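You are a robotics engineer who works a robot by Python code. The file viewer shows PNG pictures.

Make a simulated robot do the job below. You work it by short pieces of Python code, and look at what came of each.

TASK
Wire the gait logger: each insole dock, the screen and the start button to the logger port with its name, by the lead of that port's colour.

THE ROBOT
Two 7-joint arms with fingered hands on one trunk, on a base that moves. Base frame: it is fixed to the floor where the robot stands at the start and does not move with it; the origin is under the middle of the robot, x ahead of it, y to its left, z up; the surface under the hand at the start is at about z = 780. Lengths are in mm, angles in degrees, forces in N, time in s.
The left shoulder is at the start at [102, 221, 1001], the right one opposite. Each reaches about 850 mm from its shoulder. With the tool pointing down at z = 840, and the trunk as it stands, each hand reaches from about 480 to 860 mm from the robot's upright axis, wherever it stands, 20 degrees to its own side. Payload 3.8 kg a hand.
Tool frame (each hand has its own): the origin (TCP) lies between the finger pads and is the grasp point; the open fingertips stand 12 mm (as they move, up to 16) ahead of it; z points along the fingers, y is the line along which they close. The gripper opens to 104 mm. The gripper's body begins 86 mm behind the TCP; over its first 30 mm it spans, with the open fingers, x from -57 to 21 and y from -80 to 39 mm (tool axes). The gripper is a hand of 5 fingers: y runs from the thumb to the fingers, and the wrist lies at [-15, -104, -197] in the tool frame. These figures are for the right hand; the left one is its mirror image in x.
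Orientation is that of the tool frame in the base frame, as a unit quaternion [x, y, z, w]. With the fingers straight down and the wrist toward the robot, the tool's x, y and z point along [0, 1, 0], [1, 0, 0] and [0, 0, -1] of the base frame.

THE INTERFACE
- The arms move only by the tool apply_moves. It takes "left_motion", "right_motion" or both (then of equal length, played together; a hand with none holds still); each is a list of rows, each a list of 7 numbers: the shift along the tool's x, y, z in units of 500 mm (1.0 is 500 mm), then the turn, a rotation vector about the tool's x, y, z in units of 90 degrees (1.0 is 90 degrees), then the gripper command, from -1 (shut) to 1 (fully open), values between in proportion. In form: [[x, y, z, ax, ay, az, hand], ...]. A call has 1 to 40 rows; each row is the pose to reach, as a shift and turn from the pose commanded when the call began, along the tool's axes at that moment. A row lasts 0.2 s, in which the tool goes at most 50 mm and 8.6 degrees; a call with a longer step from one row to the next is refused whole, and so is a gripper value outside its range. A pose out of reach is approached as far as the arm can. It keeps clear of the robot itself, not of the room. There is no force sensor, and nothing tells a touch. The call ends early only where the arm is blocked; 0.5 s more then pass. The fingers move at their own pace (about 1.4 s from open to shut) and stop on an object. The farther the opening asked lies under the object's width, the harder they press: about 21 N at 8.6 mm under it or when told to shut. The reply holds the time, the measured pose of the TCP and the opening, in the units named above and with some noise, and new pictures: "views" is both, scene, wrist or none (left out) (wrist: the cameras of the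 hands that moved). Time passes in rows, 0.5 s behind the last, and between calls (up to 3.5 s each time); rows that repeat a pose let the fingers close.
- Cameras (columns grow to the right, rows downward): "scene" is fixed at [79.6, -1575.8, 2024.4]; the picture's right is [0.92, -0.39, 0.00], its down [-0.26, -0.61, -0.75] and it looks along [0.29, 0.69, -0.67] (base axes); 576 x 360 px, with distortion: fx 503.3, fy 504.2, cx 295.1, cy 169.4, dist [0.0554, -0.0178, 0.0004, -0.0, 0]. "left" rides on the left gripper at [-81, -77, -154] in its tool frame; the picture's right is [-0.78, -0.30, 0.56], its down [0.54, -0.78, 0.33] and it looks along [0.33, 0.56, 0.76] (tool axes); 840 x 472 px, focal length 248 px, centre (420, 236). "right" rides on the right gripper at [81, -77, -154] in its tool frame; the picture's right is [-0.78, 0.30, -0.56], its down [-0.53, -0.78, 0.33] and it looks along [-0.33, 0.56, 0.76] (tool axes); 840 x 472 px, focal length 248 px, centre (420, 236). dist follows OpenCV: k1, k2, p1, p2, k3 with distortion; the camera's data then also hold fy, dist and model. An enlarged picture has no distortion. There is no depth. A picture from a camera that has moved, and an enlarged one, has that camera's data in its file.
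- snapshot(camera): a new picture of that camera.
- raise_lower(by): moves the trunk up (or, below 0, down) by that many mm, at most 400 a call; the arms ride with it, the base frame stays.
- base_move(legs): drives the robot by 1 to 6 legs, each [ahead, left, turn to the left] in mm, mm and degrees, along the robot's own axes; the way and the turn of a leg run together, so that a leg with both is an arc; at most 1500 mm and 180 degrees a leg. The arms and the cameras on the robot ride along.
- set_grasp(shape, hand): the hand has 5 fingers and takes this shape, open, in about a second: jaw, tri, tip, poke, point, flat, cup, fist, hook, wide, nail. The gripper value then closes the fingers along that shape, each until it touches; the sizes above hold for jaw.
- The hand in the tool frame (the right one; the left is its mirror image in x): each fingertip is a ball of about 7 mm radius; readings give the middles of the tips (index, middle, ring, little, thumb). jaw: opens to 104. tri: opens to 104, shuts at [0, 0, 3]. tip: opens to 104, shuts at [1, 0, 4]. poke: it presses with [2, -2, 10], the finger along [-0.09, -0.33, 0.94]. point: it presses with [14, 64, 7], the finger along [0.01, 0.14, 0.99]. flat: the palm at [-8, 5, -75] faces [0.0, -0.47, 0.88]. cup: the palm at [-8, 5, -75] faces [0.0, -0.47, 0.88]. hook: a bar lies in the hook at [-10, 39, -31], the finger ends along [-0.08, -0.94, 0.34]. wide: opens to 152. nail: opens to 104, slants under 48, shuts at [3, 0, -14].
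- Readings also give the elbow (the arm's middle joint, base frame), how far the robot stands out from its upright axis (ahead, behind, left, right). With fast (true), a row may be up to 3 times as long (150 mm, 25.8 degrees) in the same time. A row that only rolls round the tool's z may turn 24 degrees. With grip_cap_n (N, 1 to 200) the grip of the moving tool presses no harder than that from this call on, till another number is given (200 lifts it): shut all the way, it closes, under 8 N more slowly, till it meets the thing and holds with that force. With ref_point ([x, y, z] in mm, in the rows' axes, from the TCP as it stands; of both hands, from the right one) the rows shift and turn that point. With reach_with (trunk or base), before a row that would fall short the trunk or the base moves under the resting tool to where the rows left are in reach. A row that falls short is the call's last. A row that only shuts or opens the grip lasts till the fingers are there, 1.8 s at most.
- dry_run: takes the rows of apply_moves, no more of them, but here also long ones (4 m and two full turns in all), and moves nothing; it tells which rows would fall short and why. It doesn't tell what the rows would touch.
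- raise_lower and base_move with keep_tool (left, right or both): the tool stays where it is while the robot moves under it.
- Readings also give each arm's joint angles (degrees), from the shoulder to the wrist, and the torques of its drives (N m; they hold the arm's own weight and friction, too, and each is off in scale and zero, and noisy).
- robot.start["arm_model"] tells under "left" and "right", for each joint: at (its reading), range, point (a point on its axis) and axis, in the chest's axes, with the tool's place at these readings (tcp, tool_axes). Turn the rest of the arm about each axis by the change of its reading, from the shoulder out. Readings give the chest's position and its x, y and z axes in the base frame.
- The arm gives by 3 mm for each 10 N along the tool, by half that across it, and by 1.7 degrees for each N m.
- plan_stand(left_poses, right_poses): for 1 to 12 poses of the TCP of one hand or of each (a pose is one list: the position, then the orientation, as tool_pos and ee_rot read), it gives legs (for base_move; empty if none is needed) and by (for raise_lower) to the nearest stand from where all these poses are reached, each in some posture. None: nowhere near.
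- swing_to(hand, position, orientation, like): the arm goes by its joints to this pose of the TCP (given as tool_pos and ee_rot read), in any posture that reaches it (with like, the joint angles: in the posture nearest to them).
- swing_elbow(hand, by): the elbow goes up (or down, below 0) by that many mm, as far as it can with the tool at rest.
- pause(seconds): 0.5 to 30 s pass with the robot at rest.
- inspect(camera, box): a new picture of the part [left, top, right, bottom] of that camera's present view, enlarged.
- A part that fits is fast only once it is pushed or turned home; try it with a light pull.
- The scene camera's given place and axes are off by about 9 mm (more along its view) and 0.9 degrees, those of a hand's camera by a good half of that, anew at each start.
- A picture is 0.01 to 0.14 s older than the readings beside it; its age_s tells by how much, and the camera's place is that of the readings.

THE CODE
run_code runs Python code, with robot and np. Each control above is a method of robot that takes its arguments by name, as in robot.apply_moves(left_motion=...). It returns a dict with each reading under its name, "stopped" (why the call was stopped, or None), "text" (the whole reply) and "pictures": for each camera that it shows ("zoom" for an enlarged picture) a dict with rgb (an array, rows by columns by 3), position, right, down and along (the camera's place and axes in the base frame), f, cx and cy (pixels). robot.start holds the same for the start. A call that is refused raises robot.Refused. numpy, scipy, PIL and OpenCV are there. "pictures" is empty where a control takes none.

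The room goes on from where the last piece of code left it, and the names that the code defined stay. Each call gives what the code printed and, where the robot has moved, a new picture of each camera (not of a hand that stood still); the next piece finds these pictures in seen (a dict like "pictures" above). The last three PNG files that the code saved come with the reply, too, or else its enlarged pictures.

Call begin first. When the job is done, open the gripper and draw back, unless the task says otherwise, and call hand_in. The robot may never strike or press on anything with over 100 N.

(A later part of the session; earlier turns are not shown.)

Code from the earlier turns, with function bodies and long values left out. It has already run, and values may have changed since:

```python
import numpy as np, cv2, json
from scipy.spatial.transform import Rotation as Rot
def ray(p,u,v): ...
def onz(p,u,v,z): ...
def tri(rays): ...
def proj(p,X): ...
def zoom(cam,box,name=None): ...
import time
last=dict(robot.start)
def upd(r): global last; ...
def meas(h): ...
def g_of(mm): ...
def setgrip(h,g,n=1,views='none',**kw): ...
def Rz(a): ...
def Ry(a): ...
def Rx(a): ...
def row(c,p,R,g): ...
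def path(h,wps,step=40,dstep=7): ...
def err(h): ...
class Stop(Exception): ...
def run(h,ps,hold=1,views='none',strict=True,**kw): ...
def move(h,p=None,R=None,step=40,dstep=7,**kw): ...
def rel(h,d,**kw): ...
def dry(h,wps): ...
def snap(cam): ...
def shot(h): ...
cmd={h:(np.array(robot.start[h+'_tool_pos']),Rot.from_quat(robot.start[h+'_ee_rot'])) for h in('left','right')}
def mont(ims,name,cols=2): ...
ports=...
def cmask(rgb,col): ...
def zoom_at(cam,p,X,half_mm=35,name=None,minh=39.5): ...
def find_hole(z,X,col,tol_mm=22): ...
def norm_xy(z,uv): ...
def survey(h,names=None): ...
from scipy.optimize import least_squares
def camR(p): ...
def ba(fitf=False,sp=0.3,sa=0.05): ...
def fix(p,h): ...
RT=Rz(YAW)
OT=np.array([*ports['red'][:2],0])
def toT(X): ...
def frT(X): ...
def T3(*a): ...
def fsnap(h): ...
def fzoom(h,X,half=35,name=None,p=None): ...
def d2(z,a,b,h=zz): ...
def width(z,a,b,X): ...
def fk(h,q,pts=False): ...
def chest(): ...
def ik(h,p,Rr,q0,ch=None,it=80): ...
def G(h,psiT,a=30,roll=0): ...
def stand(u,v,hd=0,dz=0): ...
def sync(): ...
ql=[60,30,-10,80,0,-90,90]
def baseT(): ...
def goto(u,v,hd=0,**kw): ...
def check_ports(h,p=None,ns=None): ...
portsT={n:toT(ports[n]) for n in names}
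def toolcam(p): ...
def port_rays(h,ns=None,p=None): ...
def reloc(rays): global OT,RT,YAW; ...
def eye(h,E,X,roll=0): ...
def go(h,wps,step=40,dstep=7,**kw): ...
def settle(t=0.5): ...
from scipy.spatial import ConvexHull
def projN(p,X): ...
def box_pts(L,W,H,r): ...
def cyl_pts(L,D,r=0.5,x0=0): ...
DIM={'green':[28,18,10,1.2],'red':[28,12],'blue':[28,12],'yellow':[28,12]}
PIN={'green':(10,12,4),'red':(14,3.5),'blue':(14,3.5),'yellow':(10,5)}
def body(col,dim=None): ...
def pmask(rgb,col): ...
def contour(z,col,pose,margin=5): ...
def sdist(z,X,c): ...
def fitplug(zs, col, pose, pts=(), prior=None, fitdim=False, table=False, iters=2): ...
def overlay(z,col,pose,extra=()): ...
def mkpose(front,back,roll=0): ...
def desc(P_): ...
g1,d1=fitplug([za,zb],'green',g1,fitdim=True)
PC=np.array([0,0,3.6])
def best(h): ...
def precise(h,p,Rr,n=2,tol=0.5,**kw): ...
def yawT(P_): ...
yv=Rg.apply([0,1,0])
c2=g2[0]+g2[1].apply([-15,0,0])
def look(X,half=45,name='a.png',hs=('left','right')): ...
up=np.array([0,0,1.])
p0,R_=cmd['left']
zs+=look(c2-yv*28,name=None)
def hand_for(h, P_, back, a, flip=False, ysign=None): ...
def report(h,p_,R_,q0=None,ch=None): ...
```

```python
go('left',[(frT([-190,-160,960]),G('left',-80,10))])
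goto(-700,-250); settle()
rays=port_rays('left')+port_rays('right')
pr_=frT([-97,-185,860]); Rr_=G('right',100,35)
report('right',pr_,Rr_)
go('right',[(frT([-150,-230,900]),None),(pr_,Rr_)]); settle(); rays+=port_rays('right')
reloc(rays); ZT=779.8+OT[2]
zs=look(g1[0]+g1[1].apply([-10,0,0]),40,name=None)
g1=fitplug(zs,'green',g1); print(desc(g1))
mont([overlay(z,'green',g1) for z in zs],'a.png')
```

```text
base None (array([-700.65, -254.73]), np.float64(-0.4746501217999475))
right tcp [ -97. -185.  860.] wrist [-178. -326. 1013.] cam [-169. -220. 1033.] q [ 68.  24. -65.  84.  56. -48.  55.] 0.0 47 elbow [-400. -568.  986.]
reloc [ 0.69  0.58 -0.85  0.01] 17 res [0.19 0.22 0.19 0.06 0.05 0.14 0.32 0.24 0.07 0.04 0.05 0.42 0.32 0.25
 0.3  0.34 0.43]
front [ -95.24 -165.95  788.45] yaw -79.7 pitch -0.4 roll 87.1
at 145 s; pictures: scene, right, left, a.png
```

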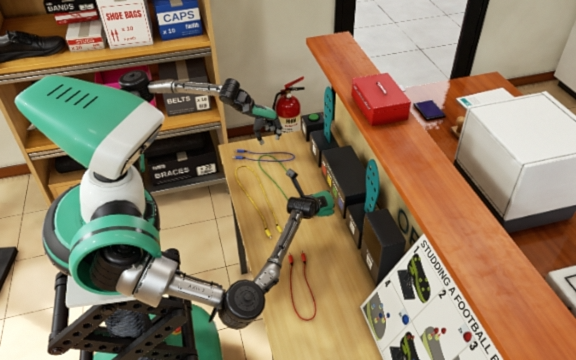

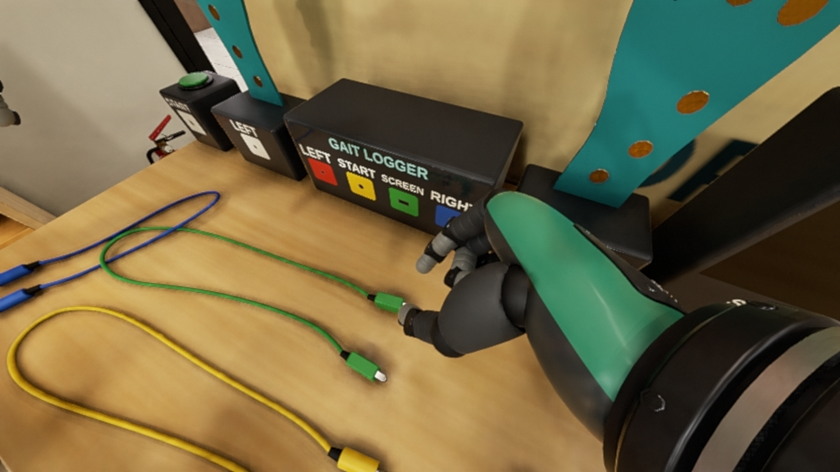

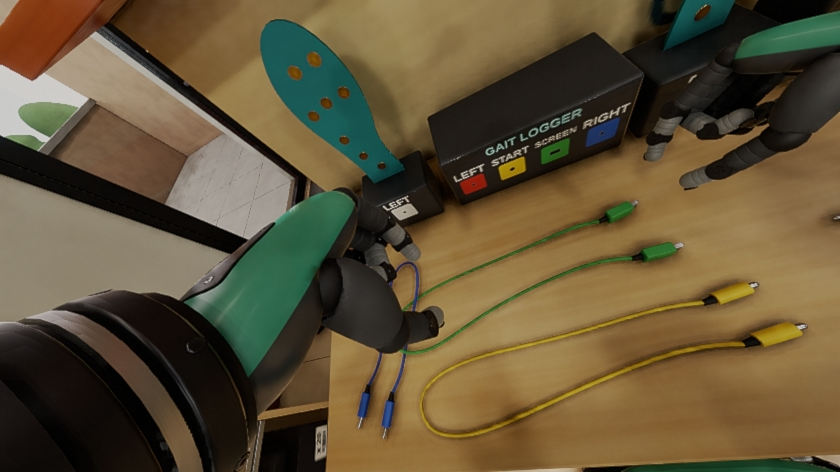

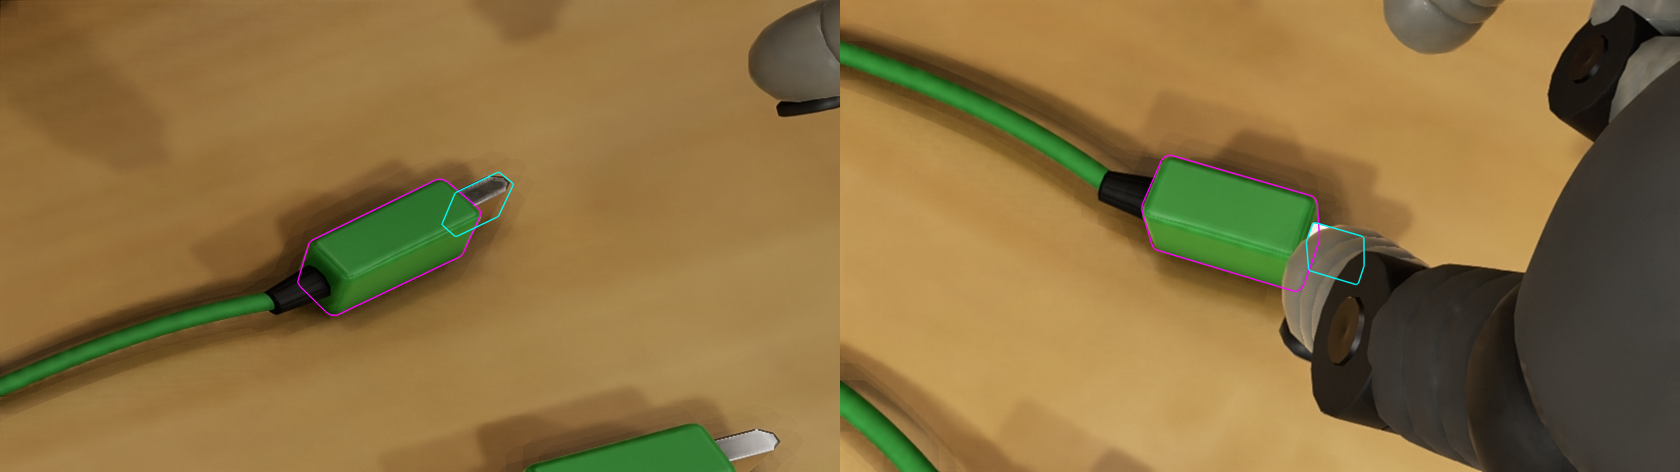

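```python
Rg=G('right',yawT(g1)+180,35)
c=g1[0]+g1[1].apply([-7,0,0]); c[2]=ZT+10
tgt=c-Rg.apply(PC)
precise('right',tgt+up*22,Rg); precise('right',tgt,Rg,step=8)
print(last['right_fingertips'])
zs=look(c,40)
```

```text
precise right 2 [ 1.06 -0.85 -0.41] [-0.01 -0.06  0.43]
precise right 2 [-0.6   0.2   0.16] [-0.01  0.01 -0.06]
[[-0.9, 20.4, 3.8], [-8.4, -4.2, -46.7], [-25.0, -6.6, -55.1], [-36.7, -8.2, -61.8], [-0.1, -21.1, 2.5]]
at 155 s; pictures: scene, right, a.png
```

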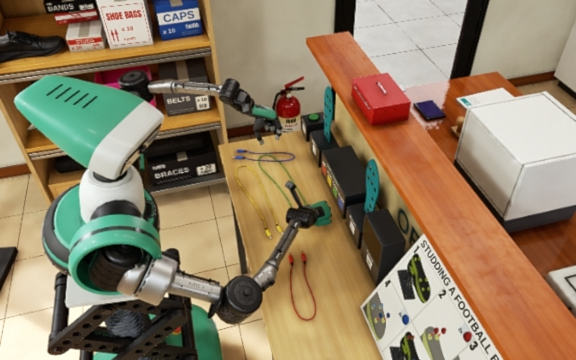

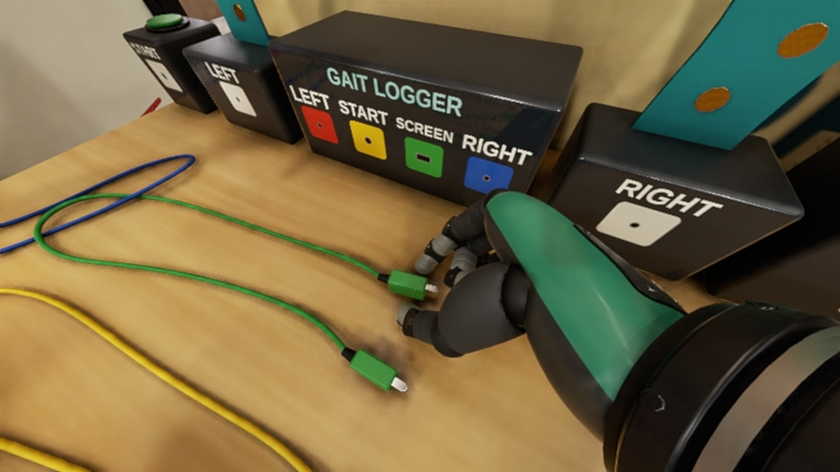

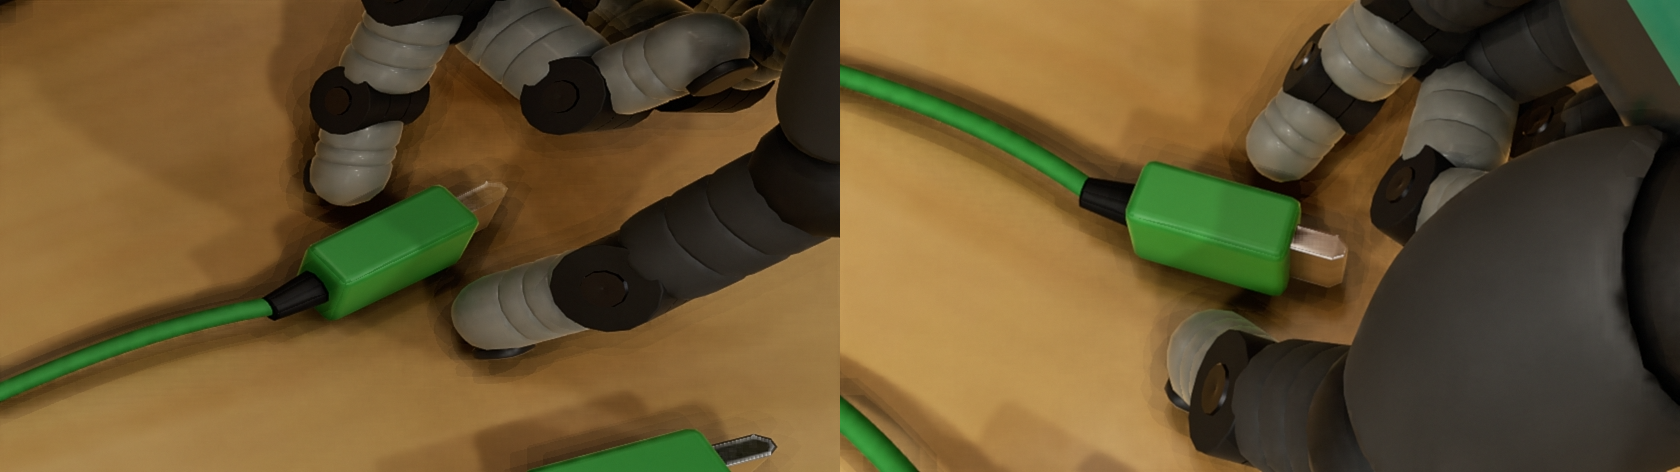

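```python
r=setgrip('right',g_of(10),n=2,grip_cap_n=15); r=setgrip('right',-1,n=3); print(r['right_opening'],r['right_fingertips'])
zs=look(c,40,name=None)
def inhand(h,P_):
    p_,R_=toolcam(fsnap(h)); return R_.inv().apply(P_[0]-p_),R_.inv()*P_[1]
def fromhand(h,Q):
    p_,R_=toolcam(fsnap(h)); return p_+R_.apply(Q[0]),R_*Q[1]
Q=inhand('right',g1)
rel('right',up*50,step=8); settle(1)
P_=fromhand('right',Q); z2s=look(P_[0]+P_[1].apply([-10,0,0]),40,name=None)
P2=fitplug(z2s,'green',P_); print(desc(P_));print(desc(P2),last['right_opening'])
mont(zs+[overlay(z,'green',P2) for z in z2s],'a.png')
```

```text
11.8 [[0.2, 9.8, 2.7], [-7.7, -2.7, -57.9], [-24.9, -4.6, -65.2], [-37.3, -5.8, -69.1], [1.8, -13.7, 2.6]]
front [ -94.12 -165.75  838.16] yaw -79.6 pitch -0.4 roll 87.1
front [ -96.76 -164.61  841.77] yaw -77.0 pitch -1.9 roll 79.6 11.5
at 160 s; pictures: scene, right, a.png
```

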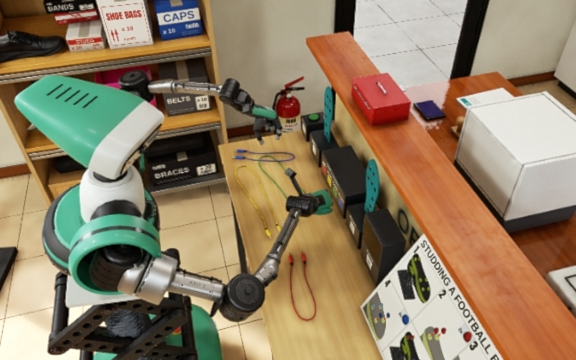

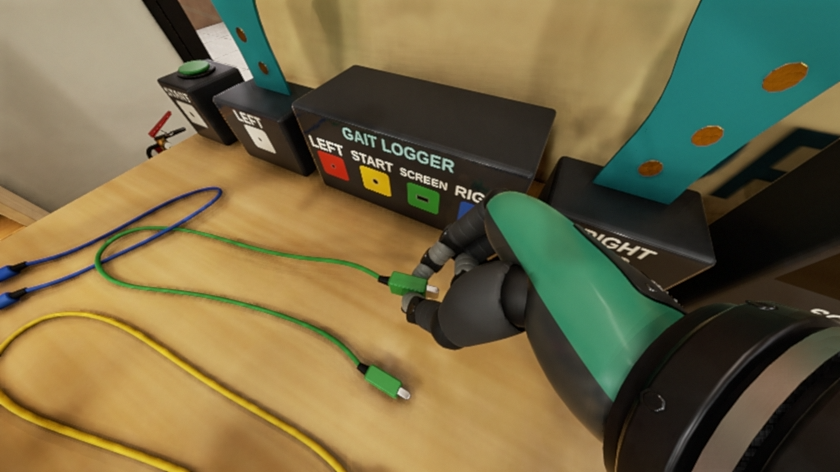

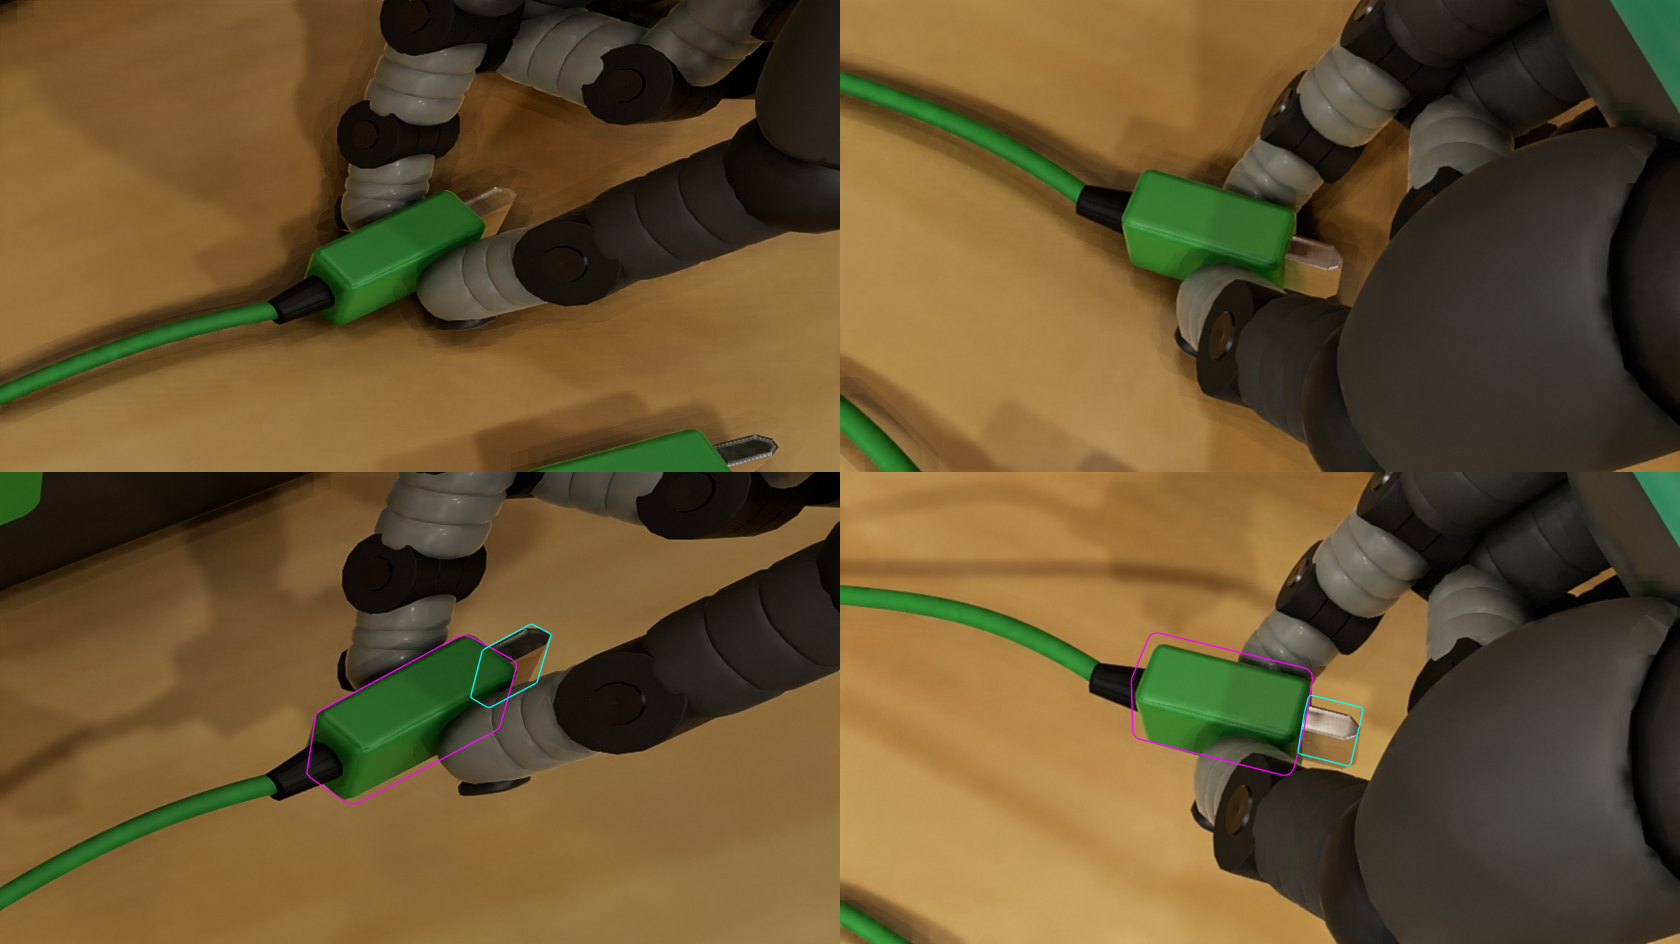

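```python
def score(zs,col,P_):
    B=P_[1].apply(body(col))+P_[0]; t=0;n=0
    for z in zs:
        c=contour(z,col,P_,8)
        if len(c): d=sdist(z,B,c); t+=np.exp(-(d/0.35)**2).sum(); n+=len(c)
    return t/max(n,1)
def pivot(P_,back,axis,ang):
    c=P_[0]+P_[1].apply([-back,0,0]); Rr=Rot.from_rotvec(np.array(axis)*ang,degrees=True)
    return (c+Rr.apply(P_[0]-c),Rr*P_[1])
def fitms(zs,col,P_,back,axis,angs=(-20,-10,0,10,20),**kw):
    res=[]
    for a in angs:
        Q_=fitplug(zs,col,pivot(P_,back,axis,a),**kw); res.append((score(zs,col,Q_),a,Q_))
    res.sort(key=lambda t:-t[0]); print([(round(s,2),a) for s,a,_ in res]); return res[0][2]
t0=time.time()
P2=fitms(z2s,'green',P_,7,cmd['right'][1].apply([0,1,0])); print(desc(P2),time.time()-t0)
ims=[overlay(z,'green',P2) for z in z2s]
settle(3)
z3s=look(P2[0]+P2[1].apply([-10,0,0]),40,name=None); P3=fitplug(z3s,'green',P2); print(desc(P3))
mont(ims+[overlay(z,'green',P3) for z in z3s],'a.png')
```

```text
[(np.float64(0.31), 10), (np.float64(0.31), 20), (np.float64(0.31), -10), (np.float64(0.31), -20), (np.float64(0.31), 0)]
front [ -96.76 -164.61  841.77] yaw -77.0 pitch -1.9 roll 79.6 6.177582025527954
front [ -96.96 -164.59  841.84] yaw -77.7 pitch -2.4 roll 80.4
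at 163 s; pictures: scene, a.png
```

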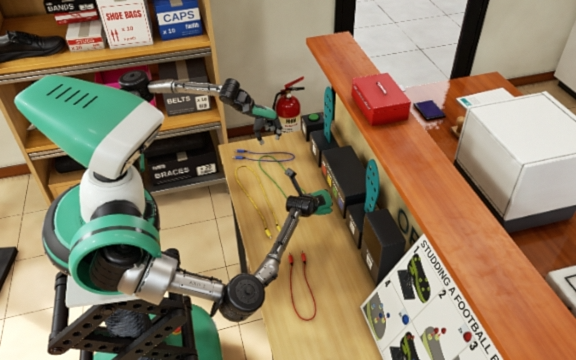

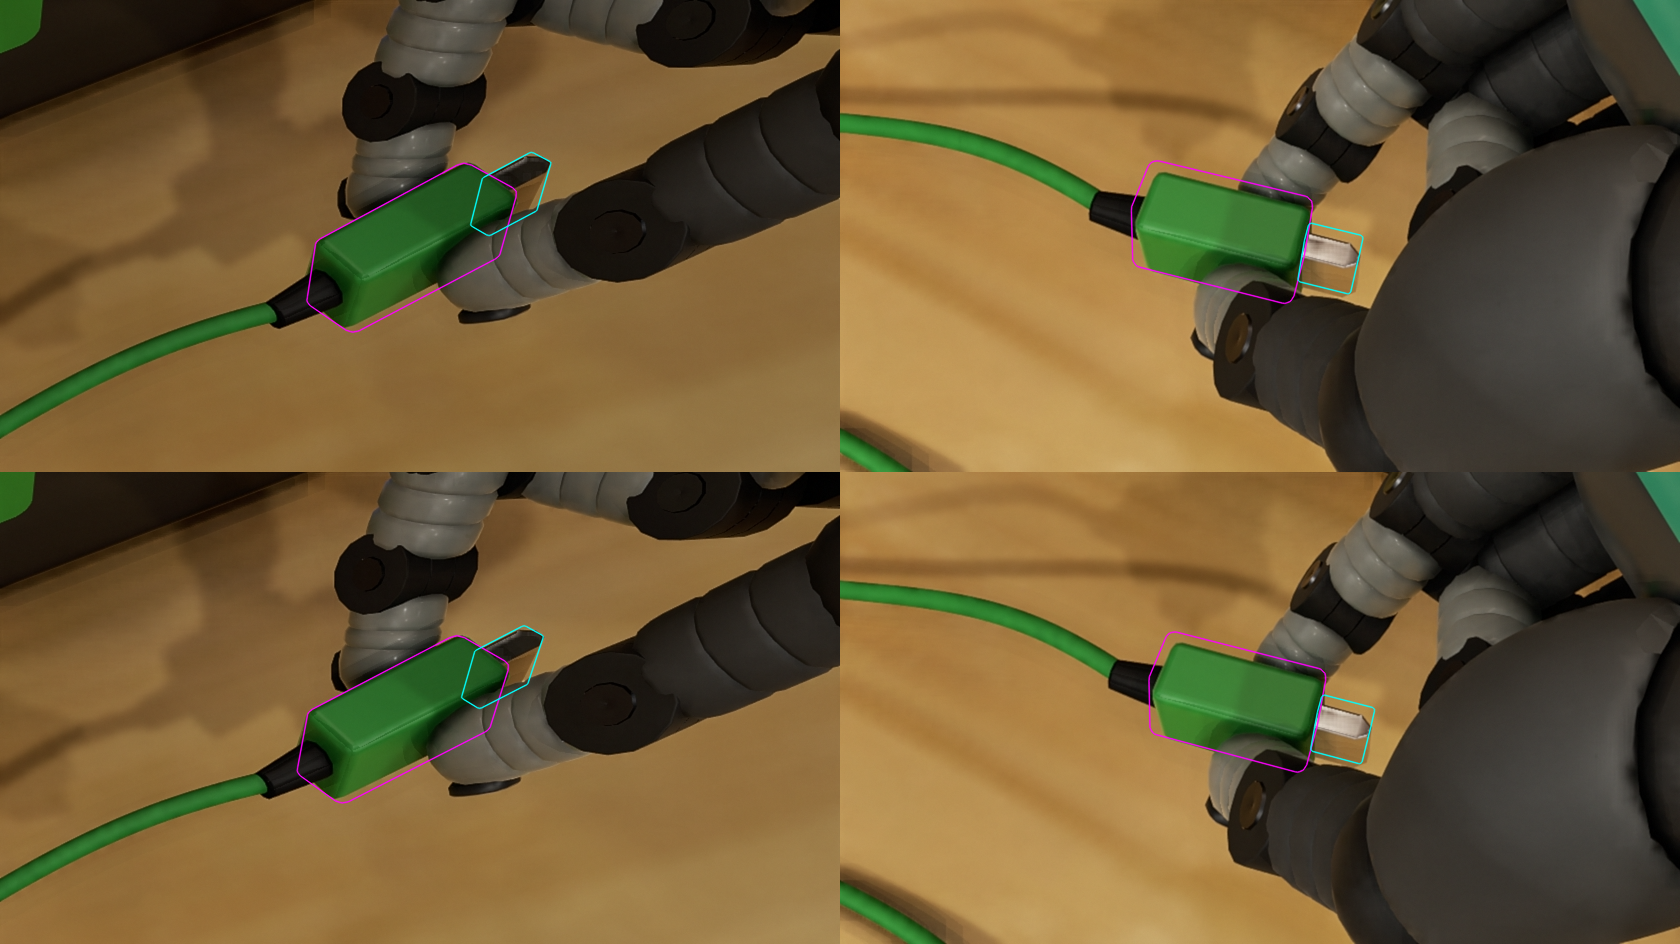

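```python
print(check_ports('left'));print(check_ports('right'))
ims=[]
for z in z3s:
    im=overlay(z,'green',P3)
    for u_,v_ in contour(z,'green',P3,6): cv2.circle(im,(int(u_),int(v_)),1,(255,255,0),-1)
    ims.append(im)
for z in z3s:
    Pz=fitplug([z],'green',P_); print(desc(Pz),score([z],'green',Pz)); ims.append(overlay(z,'green',Pz))
mont(ims,'a.png')
```

```text
{'ldock': array([0.06, 0.1 , 0.09]), 'red': array([0.09, 0.17, 0.07]), 'yellow': array([0.11, 0.07, 0.07]), 'green': array([0.09, 0.  , 0.07]), 'blue': array([ 0.06, -0.  ,  0.05])}
{'start': array([-1.79,  0.42, -0.57]), 'ldock': array([-1.75,  0.6 , -0.52]), 'red': array([-1.69,  0.96, -0.47]), 'yellow': array([-1.58,  1.16, -0.53]), 'green': array([-1.37,  1.23, -0.68])}
front [-119.91 -135.2   886.93] yaw -63.0 pitch -34.9 roll 97.4 0.37427737215131857
front [ -95.38 -163.81  836.27] yaw -76.3 pitch -3.6 roll 87.7 0.5549524584604604
at 163 s; pictures: a.png
```

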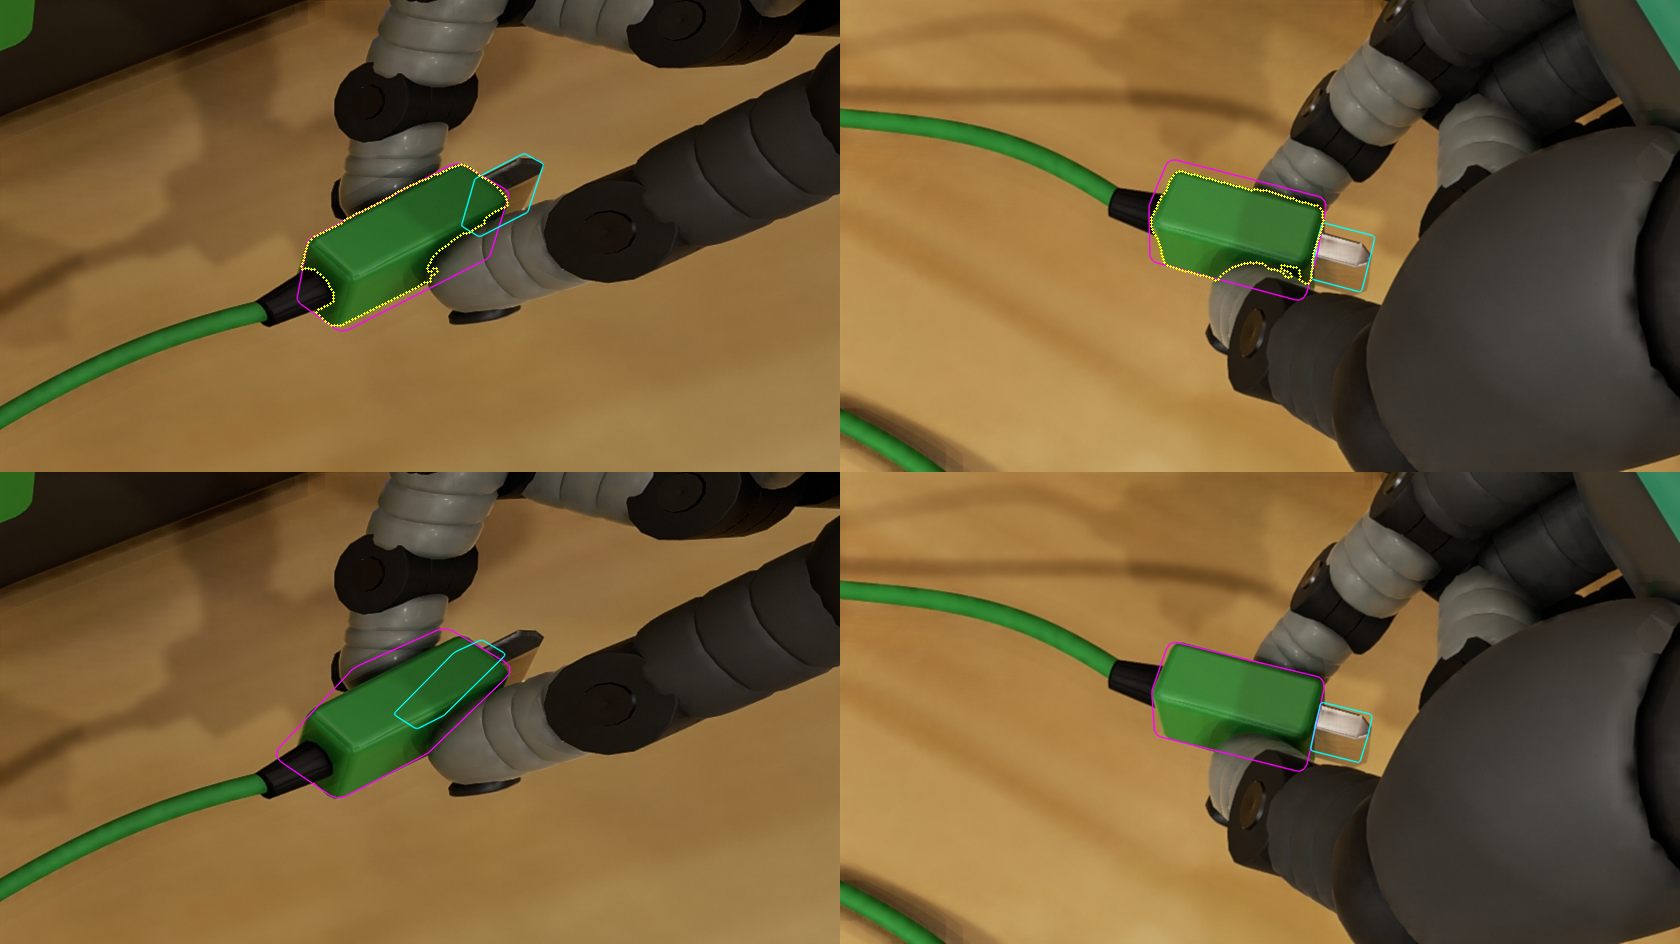

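```python
def corr(p,c):
    q=dict(p); q['position']=p['position']+c[:3]; M=(Rot.from_rotvec(c[3:],degrees=True)*camR(p)).as_matrix()
    q['right'],q['down'],q['along']=M.T; return q
def view(h,verbose=False,ns=None,extra=()):
    p=fsnap(h); rays=port_rays(h,ns,p)+list(extra); c=np.zeros(6)
    if rays:
        def f(c,full=False):
            Rc=Rot.from_rotvec(c[3:],degrees=True); out=[]
            for n,o,d in rays:
                o=o+c[:3]; d=Rc.apply(d); X=ports[n]; out.append(o+d*((X-o)@d)-X)
            if full: return np.linalg.norm(out,axis=1)
            return np.r_[np.concatenate(out)/0.1,c[:3]/0.7,c[3:]/0.12]
        c=least_squares(f,c,loss='soft_l1',f_scale=2).x
        if verbose: print(h,[r[0] for r in rays],c,f(c,True))
    elif verbose: print(h,'no ports')
    q=corr(p,c); q['c']=c; q['nports']=len(rays); return q
def vzoom(v,X,half=35):
    z=zoom_at(v['h'],v,X,half)
    if z is None: return None
    z=corr(fix(z,v['h']),v['c']); return z
def look(X,half=40,name=None,hs=('left','right'),verbose=False):
    global V
    V={h:view(h,verbose) for h in hs}
    zs=[vzoom(V[h],X,half) for h in hs]; zs=[z for z in zs if z is not None]
    if name: mont(zs,name)
    return zs
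_contour=contour
def contour(z,col,pose,margin=5):
    c=_contour(z,col,pose,margin)
    if len(c)<10: return np.zeros((0,2))
    s=z['f']/((pose[0]-z['position'])@z['along']); eq=ConvexHull(c).equations
    return c[(c@eq[:,:2].T+eq[:,2]).max(1)>-max(0.3*s,1.5)]
zs=look(P3[0]+P3[1].apply([-10,0,0]),verbose=True)
P4,d=fitplug(zs,'green',P_,fitdim=True); print(desc(P4),d)
P4=fitplug(zs,'green',P_); print(desc(P4),score(zs,'green',P4))
mont([overlay(z,'green',P4) for z in zs],'a.png')
```

```text
left ['ldock', 'red', 'yellow', 'green', 'blue'] [ 0.03 -0.23 -0.15  0.01  0.01  0.02] [0.03 0.07 0.01 0.04 0.02]
right ['start', 'ldock', 'red', 'yellow', 'green'] [ 0.67 -1.4   0.44  0.01 -0.12 -0.03] [0.01 0.05 0.04 0.06 0.03]
front [ -95.5  -166.09  840.02] yaw -79.9 pitch 2.7 roll 89.5 [27.8  17.96 11.85  2.31]
front [ -95.19 -165.98  839.17] yaw -78.4 pitch -1.4 roll 87.0 0.700944606171148
at 163 s; pictures: a.png
```

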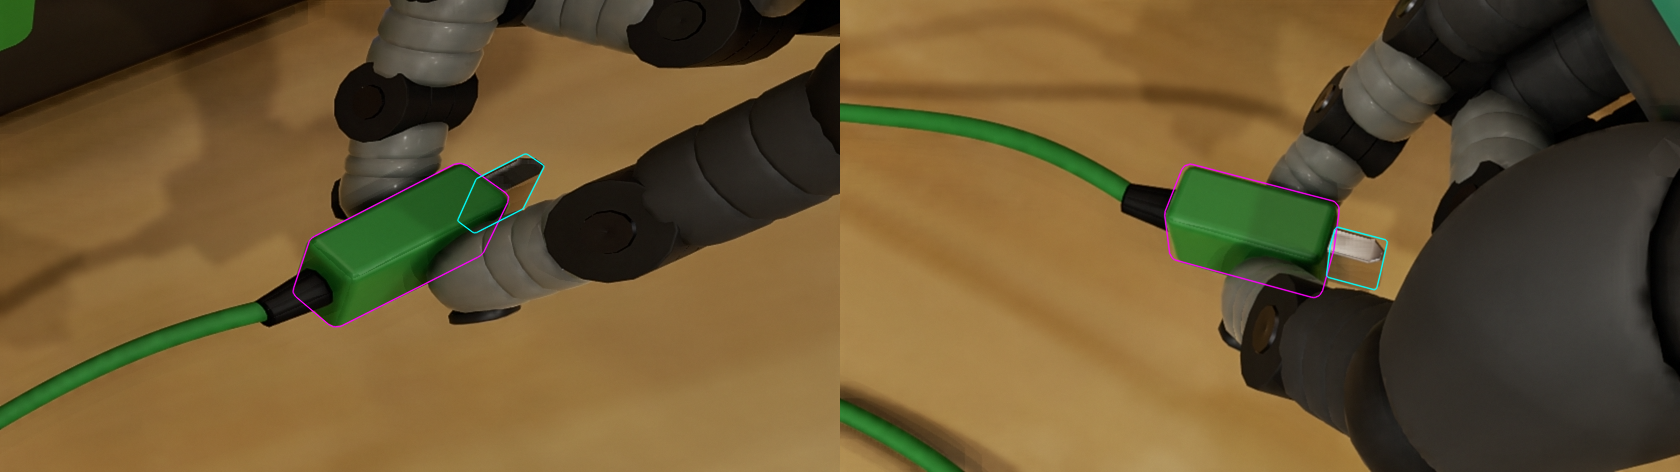

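```python
DIM['green']=[28,18,12,2.3]
P4=fitplug(zs,'green',P4); print(desc(P4),score(zs,'green',P4))
def inhand(h,P_,v=None):
    p_,R_=toolcam(v or V[h]); return R_.inv().apply(P_[0]-p_),R_.inv()*P_[1]
def fromhand(h,Q,v=None):
    p_,R_=toolcam(v or fsnap(h)); return p_+R_.apply(Q[0]),R_*Q[1]
Qr=inhand('right',P4); print(Qr[0])
Rh=G('right',90,35,-60)
go('right',[(frT([-130,-170,880]),None),(frT([-160,-177,900]),Rh)],step=20,dstep=5); settle()
P_=fromhand('right',Qr); print(desc(P_),last['right_joint angles'],last['right_elbow'])
for ys in(1,-1):
    p_,R_=hand_for('left',P_,20.5,30,ysign=ys); report('left',p_,R_)
```

```text
front [ -95.37 -166.25  839.85] yaw -79.8 pitch 2.7 roll 90.4 0.751705100358418
[-4.81 -1.7  -1.22]
front [-160.19 -183.59  897.62] yaw -92.5 pitch 1.4 roll 150.4 [29.0, 23.3, -54.8, 106.9, -69.2, -28.9, 110.4] [89.5, -866.8, 864.1]
left tcp [-161. -161.  894.] wrist [-146.  -55.  699.] cam [-180. -158.  705.] q [  58.    9.  -96.   19. -124. -115.  164.] 133.4 0 elbow [-426.  -63.  923.]
left tcp [-158. -161.  900.] wrist [-162.  -45. 1090.] cam [-138. -151. 1089.] q [ 80.  46. -69.  91.  89. -73.  56.] 0.0 42 elbow [-423.  154. 1058.]
at 167 s; pictures: scene, right
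```

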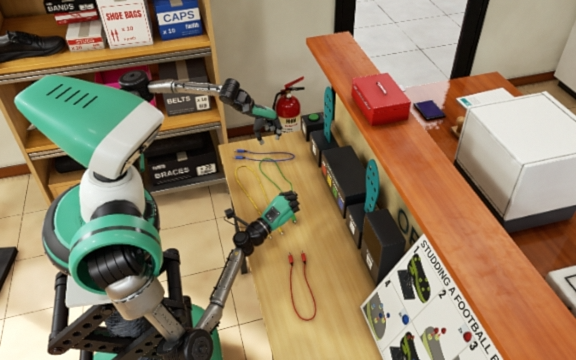

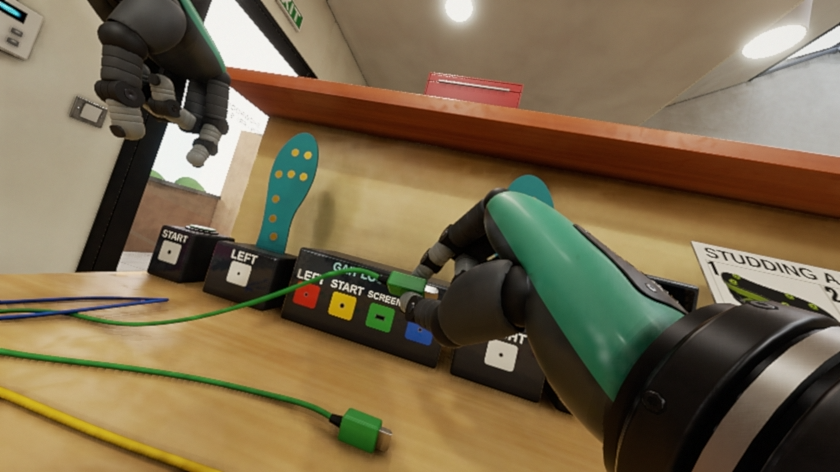

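```python
setgrip('left',g_of(32),n=2,grip_cap_n=200)
p_,R_=hand_for('left',P_,20.5,30,ysign=-1); zt=R_.apply([0,0,1])
go('left',[(p_-zt*90,R_),(p_-zt*40,R_)],step=25); settle()
zs=look(P_[0]+P_[1].apply([-10,0,0]),verbose=True)
P5=fitplug(zs,'green',fromhand('right',Qr,V['right'])); print(desc(P5),score(zs,'green',P5))
mont([overlay(z,'green',P5) for z in zs],'a.png')
p_,R_=hand_for('left',P5,20.5,30,ysign=-1); print(dry('left',[(p_,R_)]))
```

```text
left ['ldock', 'red', 'yellow', 'green', 'blue', 'rdock', 'screen'] [-0.13  0.38 -1.25  0.08  0.08  0.  ] [0.08 0.02 0.03 0.06 0.03 0.06 0.09]
right ['start', 'ldock', 'red', 'yellow', 'green', 'rdock'] [ 0.49  0.64 -0.37 -0.05  0.05 -0.01] [0.04 0.01 0.02 0.04 0.11 0.06]
front [-158.65 -182.51  896.87] yaw -93.7 pitch 4.4 roll 147.0 0.6985540532405975
every row is in reach
left fingertips at the last pose, as now bent (base frame): [[535.0, -519.0, 884.0], [542.0, -483.0, 928.0], [543.0, -465.0, 928.0], [545.0, -451.0, 927.0], [499.0, -509.0, 909.0]]
at 172 s; pictures: scene, left, a.png
```

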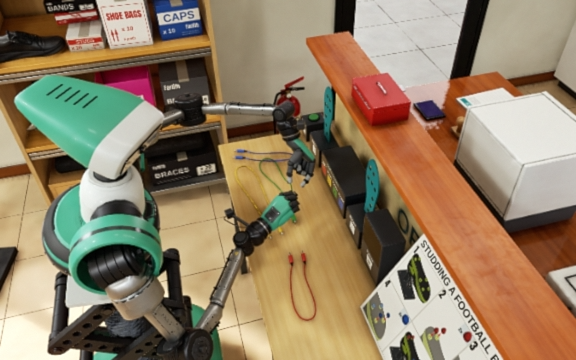

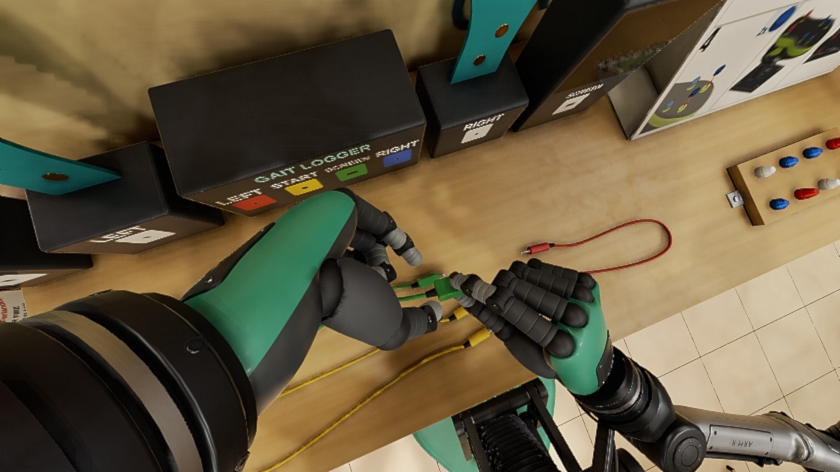

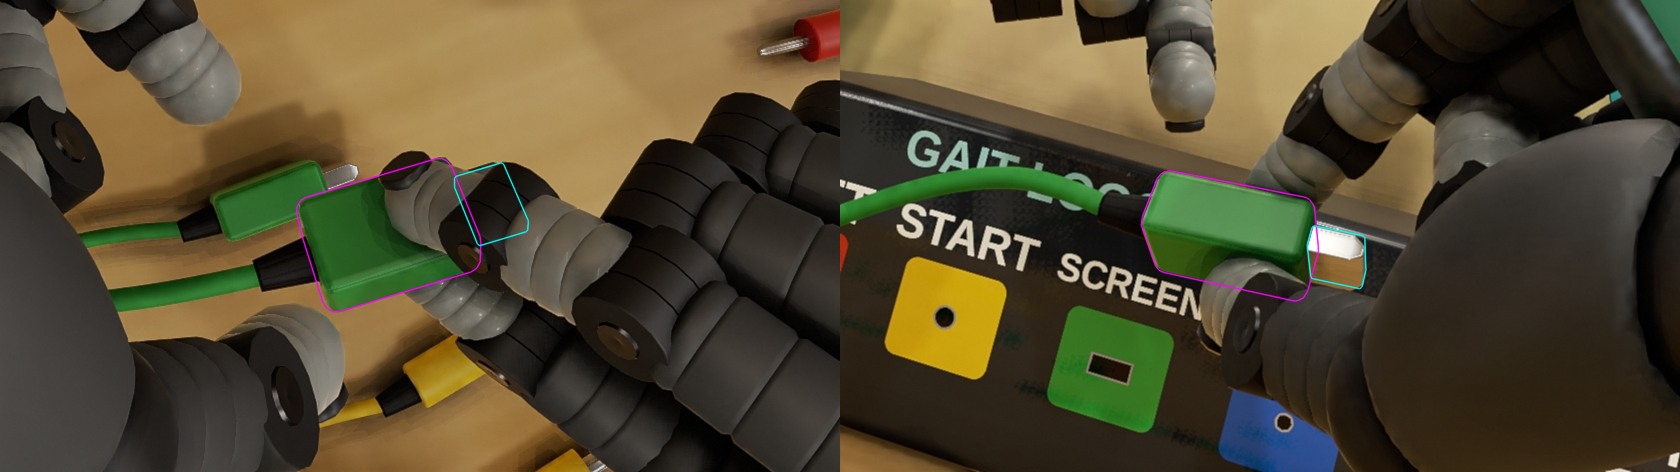

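```python
def best(h):
    v=view(h); pc,Rc=toolcam(v)
    if v['nports']>=2: return pc,Rc
    pm,Rm=meas(h); return (pc+pm)/2,Rot.concatenate([Rc,Rm]).mean()
cmd['left']=toolcam(V['left'])
zt=R_.apply([0,0,1])
precise('left',p_-zt*15,R_,step=10,n=1); precise('left',p_,R_,step=5)
zs=look(P5[0]+P5[1].apply([-14,0,0]))
P6=fitplug(zs,'green',P5); print(desc(P6),score(zs,'green',P6))
tp=toolcam(V['left']); ft=np.array(last['left_fingertips'])[[0,4]]; W_=tp[1].apply(ft)+tp[0]
print(P6[1].inv().apply(W_-P6[0]))
mont([overlay(z,'green',P6,W_) for z in zs],'a.png')
```

```text
precise left 1 [0.64 0.36 0.11] [ 0.01 -0.08 -0.38]
precise left 2 [-0.8  -0.39 -0.73] [ 0.   -0.14  0.12]
front [-158.12 -182.5   897.37] yaw -94.8 pitch 5.1 roll 144.4 0.6190495109177802
[[-19.92 -21.04   1.16]
 [-20.21  23.8    1.91]]
at 179 s; pictures: scene, left, a.png
```

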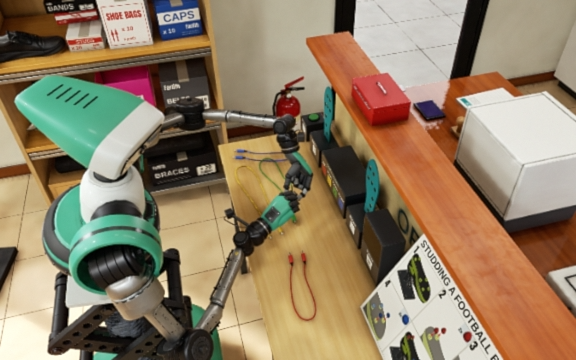

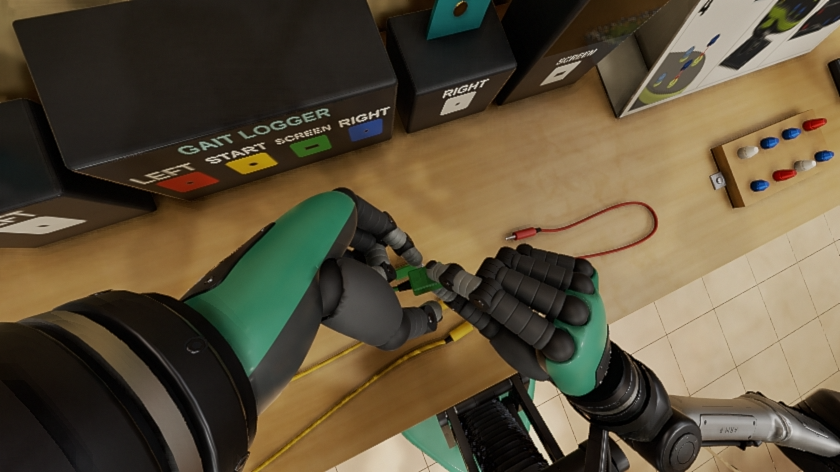

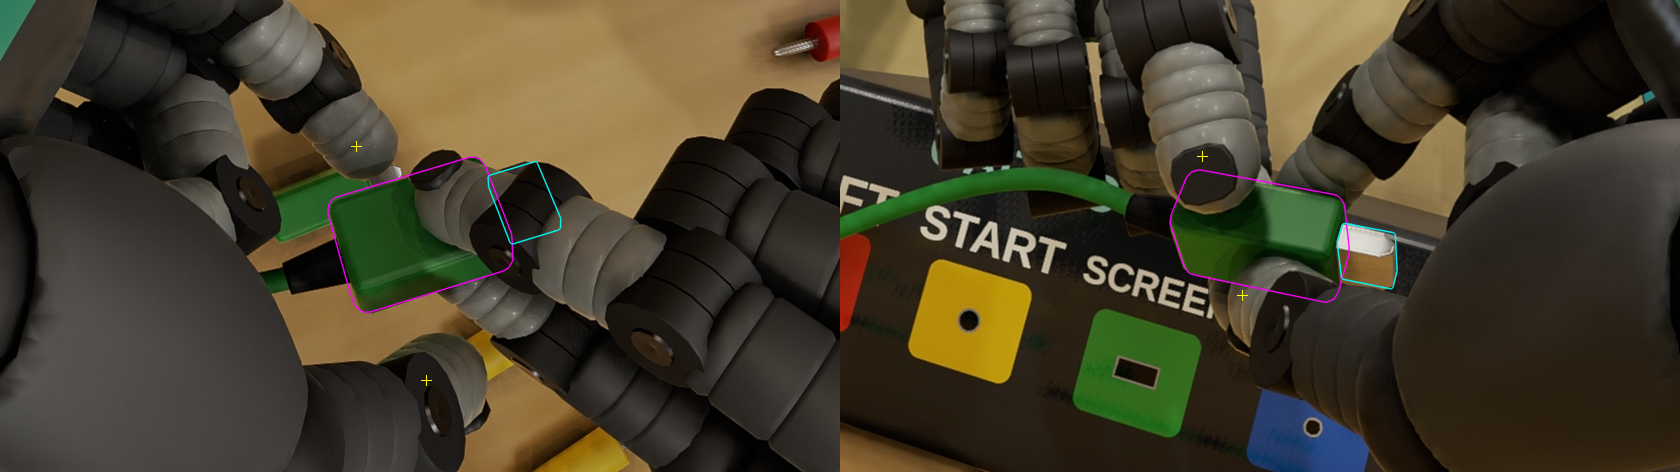

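```python
r=setgrip('left',g_of(18),n=2,grip_cap_n=12); r=setgrip('left',-1,n=3); print(r['left_opening'],r['left_fingertips'])
setgrip('right',g_of(28),n=2)
r=setgrip('left',-1,n=3,grip_cap_n=200); print(r['left_opening'],r['left_fingertips'])
zr=cmd['right'][1].apply([0,0,1])
go('right',[(cmd['right'][0]-zr*35,None)],step=8); settle()
zs=look(P6[0]+P6[1].apply([-10,0,0]))
P7=fitplug(zs,'green',P6); print(desc(P7),score(zs,'green',P7))
Ql=inhand('left',P7); print(Ql[0])
mont([overlay(z,'green',P7) for z in zs],'a.png')
```

```text
14.9 [[-0.2, 14.0, 4.3], [7.8, -2.1, -58.3], [25.5, -4.4, -65.2], [37.0, -5.9, -70.4], [0.5, -13.4, 2.9]]
13.4 [[-1.8, 14.6, 3.6], [8.1, -2.5, -57.9], [25.3, -3.6, -66.4], [36.8, -5.1, -70.2], [-0.3, -12.9, 2.0]]
front [-157.65 -183.31  898.46] yaw -94.2 pitch 7.0 roll 145.9 0.7488961222136498
[-19.55   0.27  11.56]
at 187 s; pictures: scene, right, left, a.png
```

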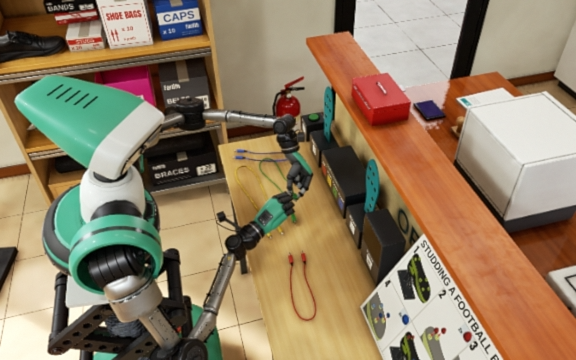

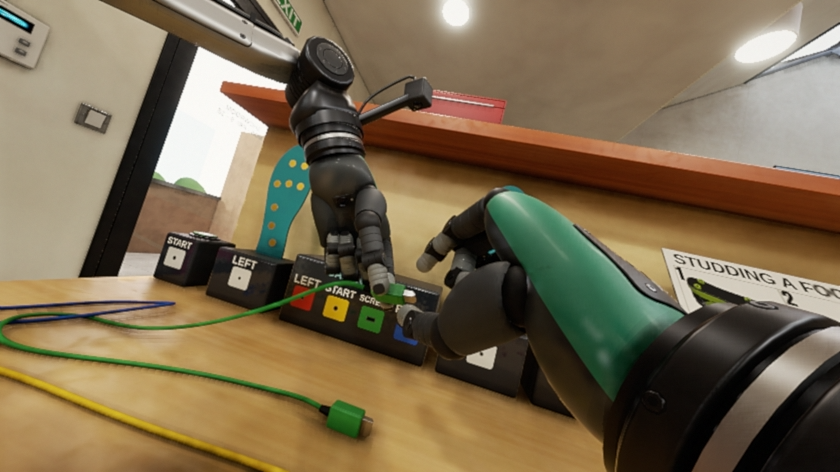

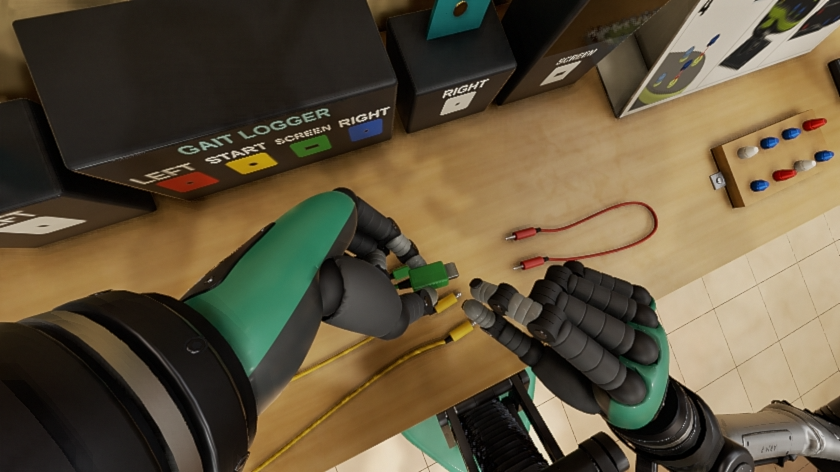

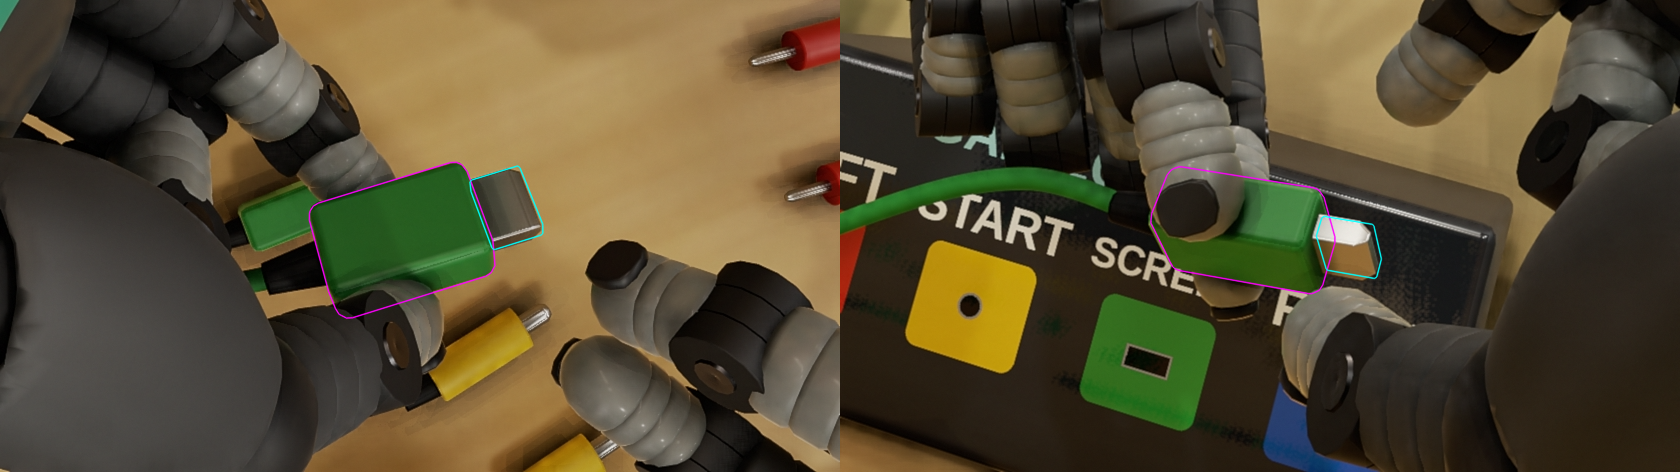

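```python
def flipP(P_): return (P_[0],P_[1]*Rx(180))
P7=flipP(P7); Ql=inhand('left',P7); print(desc(P7))
def tool_for(Q,P_):
    R_=P_[1]*Q[1].inv(); return P_[0]-R_.apply(Q[0]),R_
def plug_at(port,gap,col,dv=0,dz=0):
    # plug pose with the pin's tip `gap` mm before the port's face
    return (frT(portsT[port]+[-gap-PIN[col][0],dv,dz]),RT)
pe,Re=eye('right',[-300,-470,975],[-40,-116,825],30); report('right',pe,Re)
go('right',[(cmd['right'][0]+RT.apply([-10,-80,20]),None),(pe,Re)])
p_,R_=tool_for(Ql,plug_at('green',50,'green',0,20)); report('left',p_,R_)
p2,R2=tool_for(Ql,plug_at('green',-9,'green'))
wm=(frT([-150,-130,890]),G('left',-60,30))
print(dry('left',[wm,(p_,R_),(p2,R2)]))
```

```text
front [-157.65 -183.31  898.46] yaw -94.2 pitch 7.0 roll -34.1
right tcp [-131. -436.  908.] wrist [-299. -577.  949.] cam [-305. -472.  975.] q [ 23.  63. -30. 112.  -4.   1.  84.] 0.0 32 elbow [-589. -730.  986.]
left tcp [ -82. -117.  846.] wrist [-184. -228. 1010.] cam [ -80. -198. 1018.] q [  44.   -7.  -25.   82.  -40. -107.  112.] 0.0 8 elbow [-456.  -82.  897.]
every row is in reach
left fingertips at the last pose, as now bent (base frame): [[660.0, -474.0, 823.0], [620.0, -487.0, 872.0], [602.0, -487.0, 871.0], [589.0, -487.0, 869.0], [656.0, -500.0, 824.0]]
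at 189 s; pictures: scene, right
```

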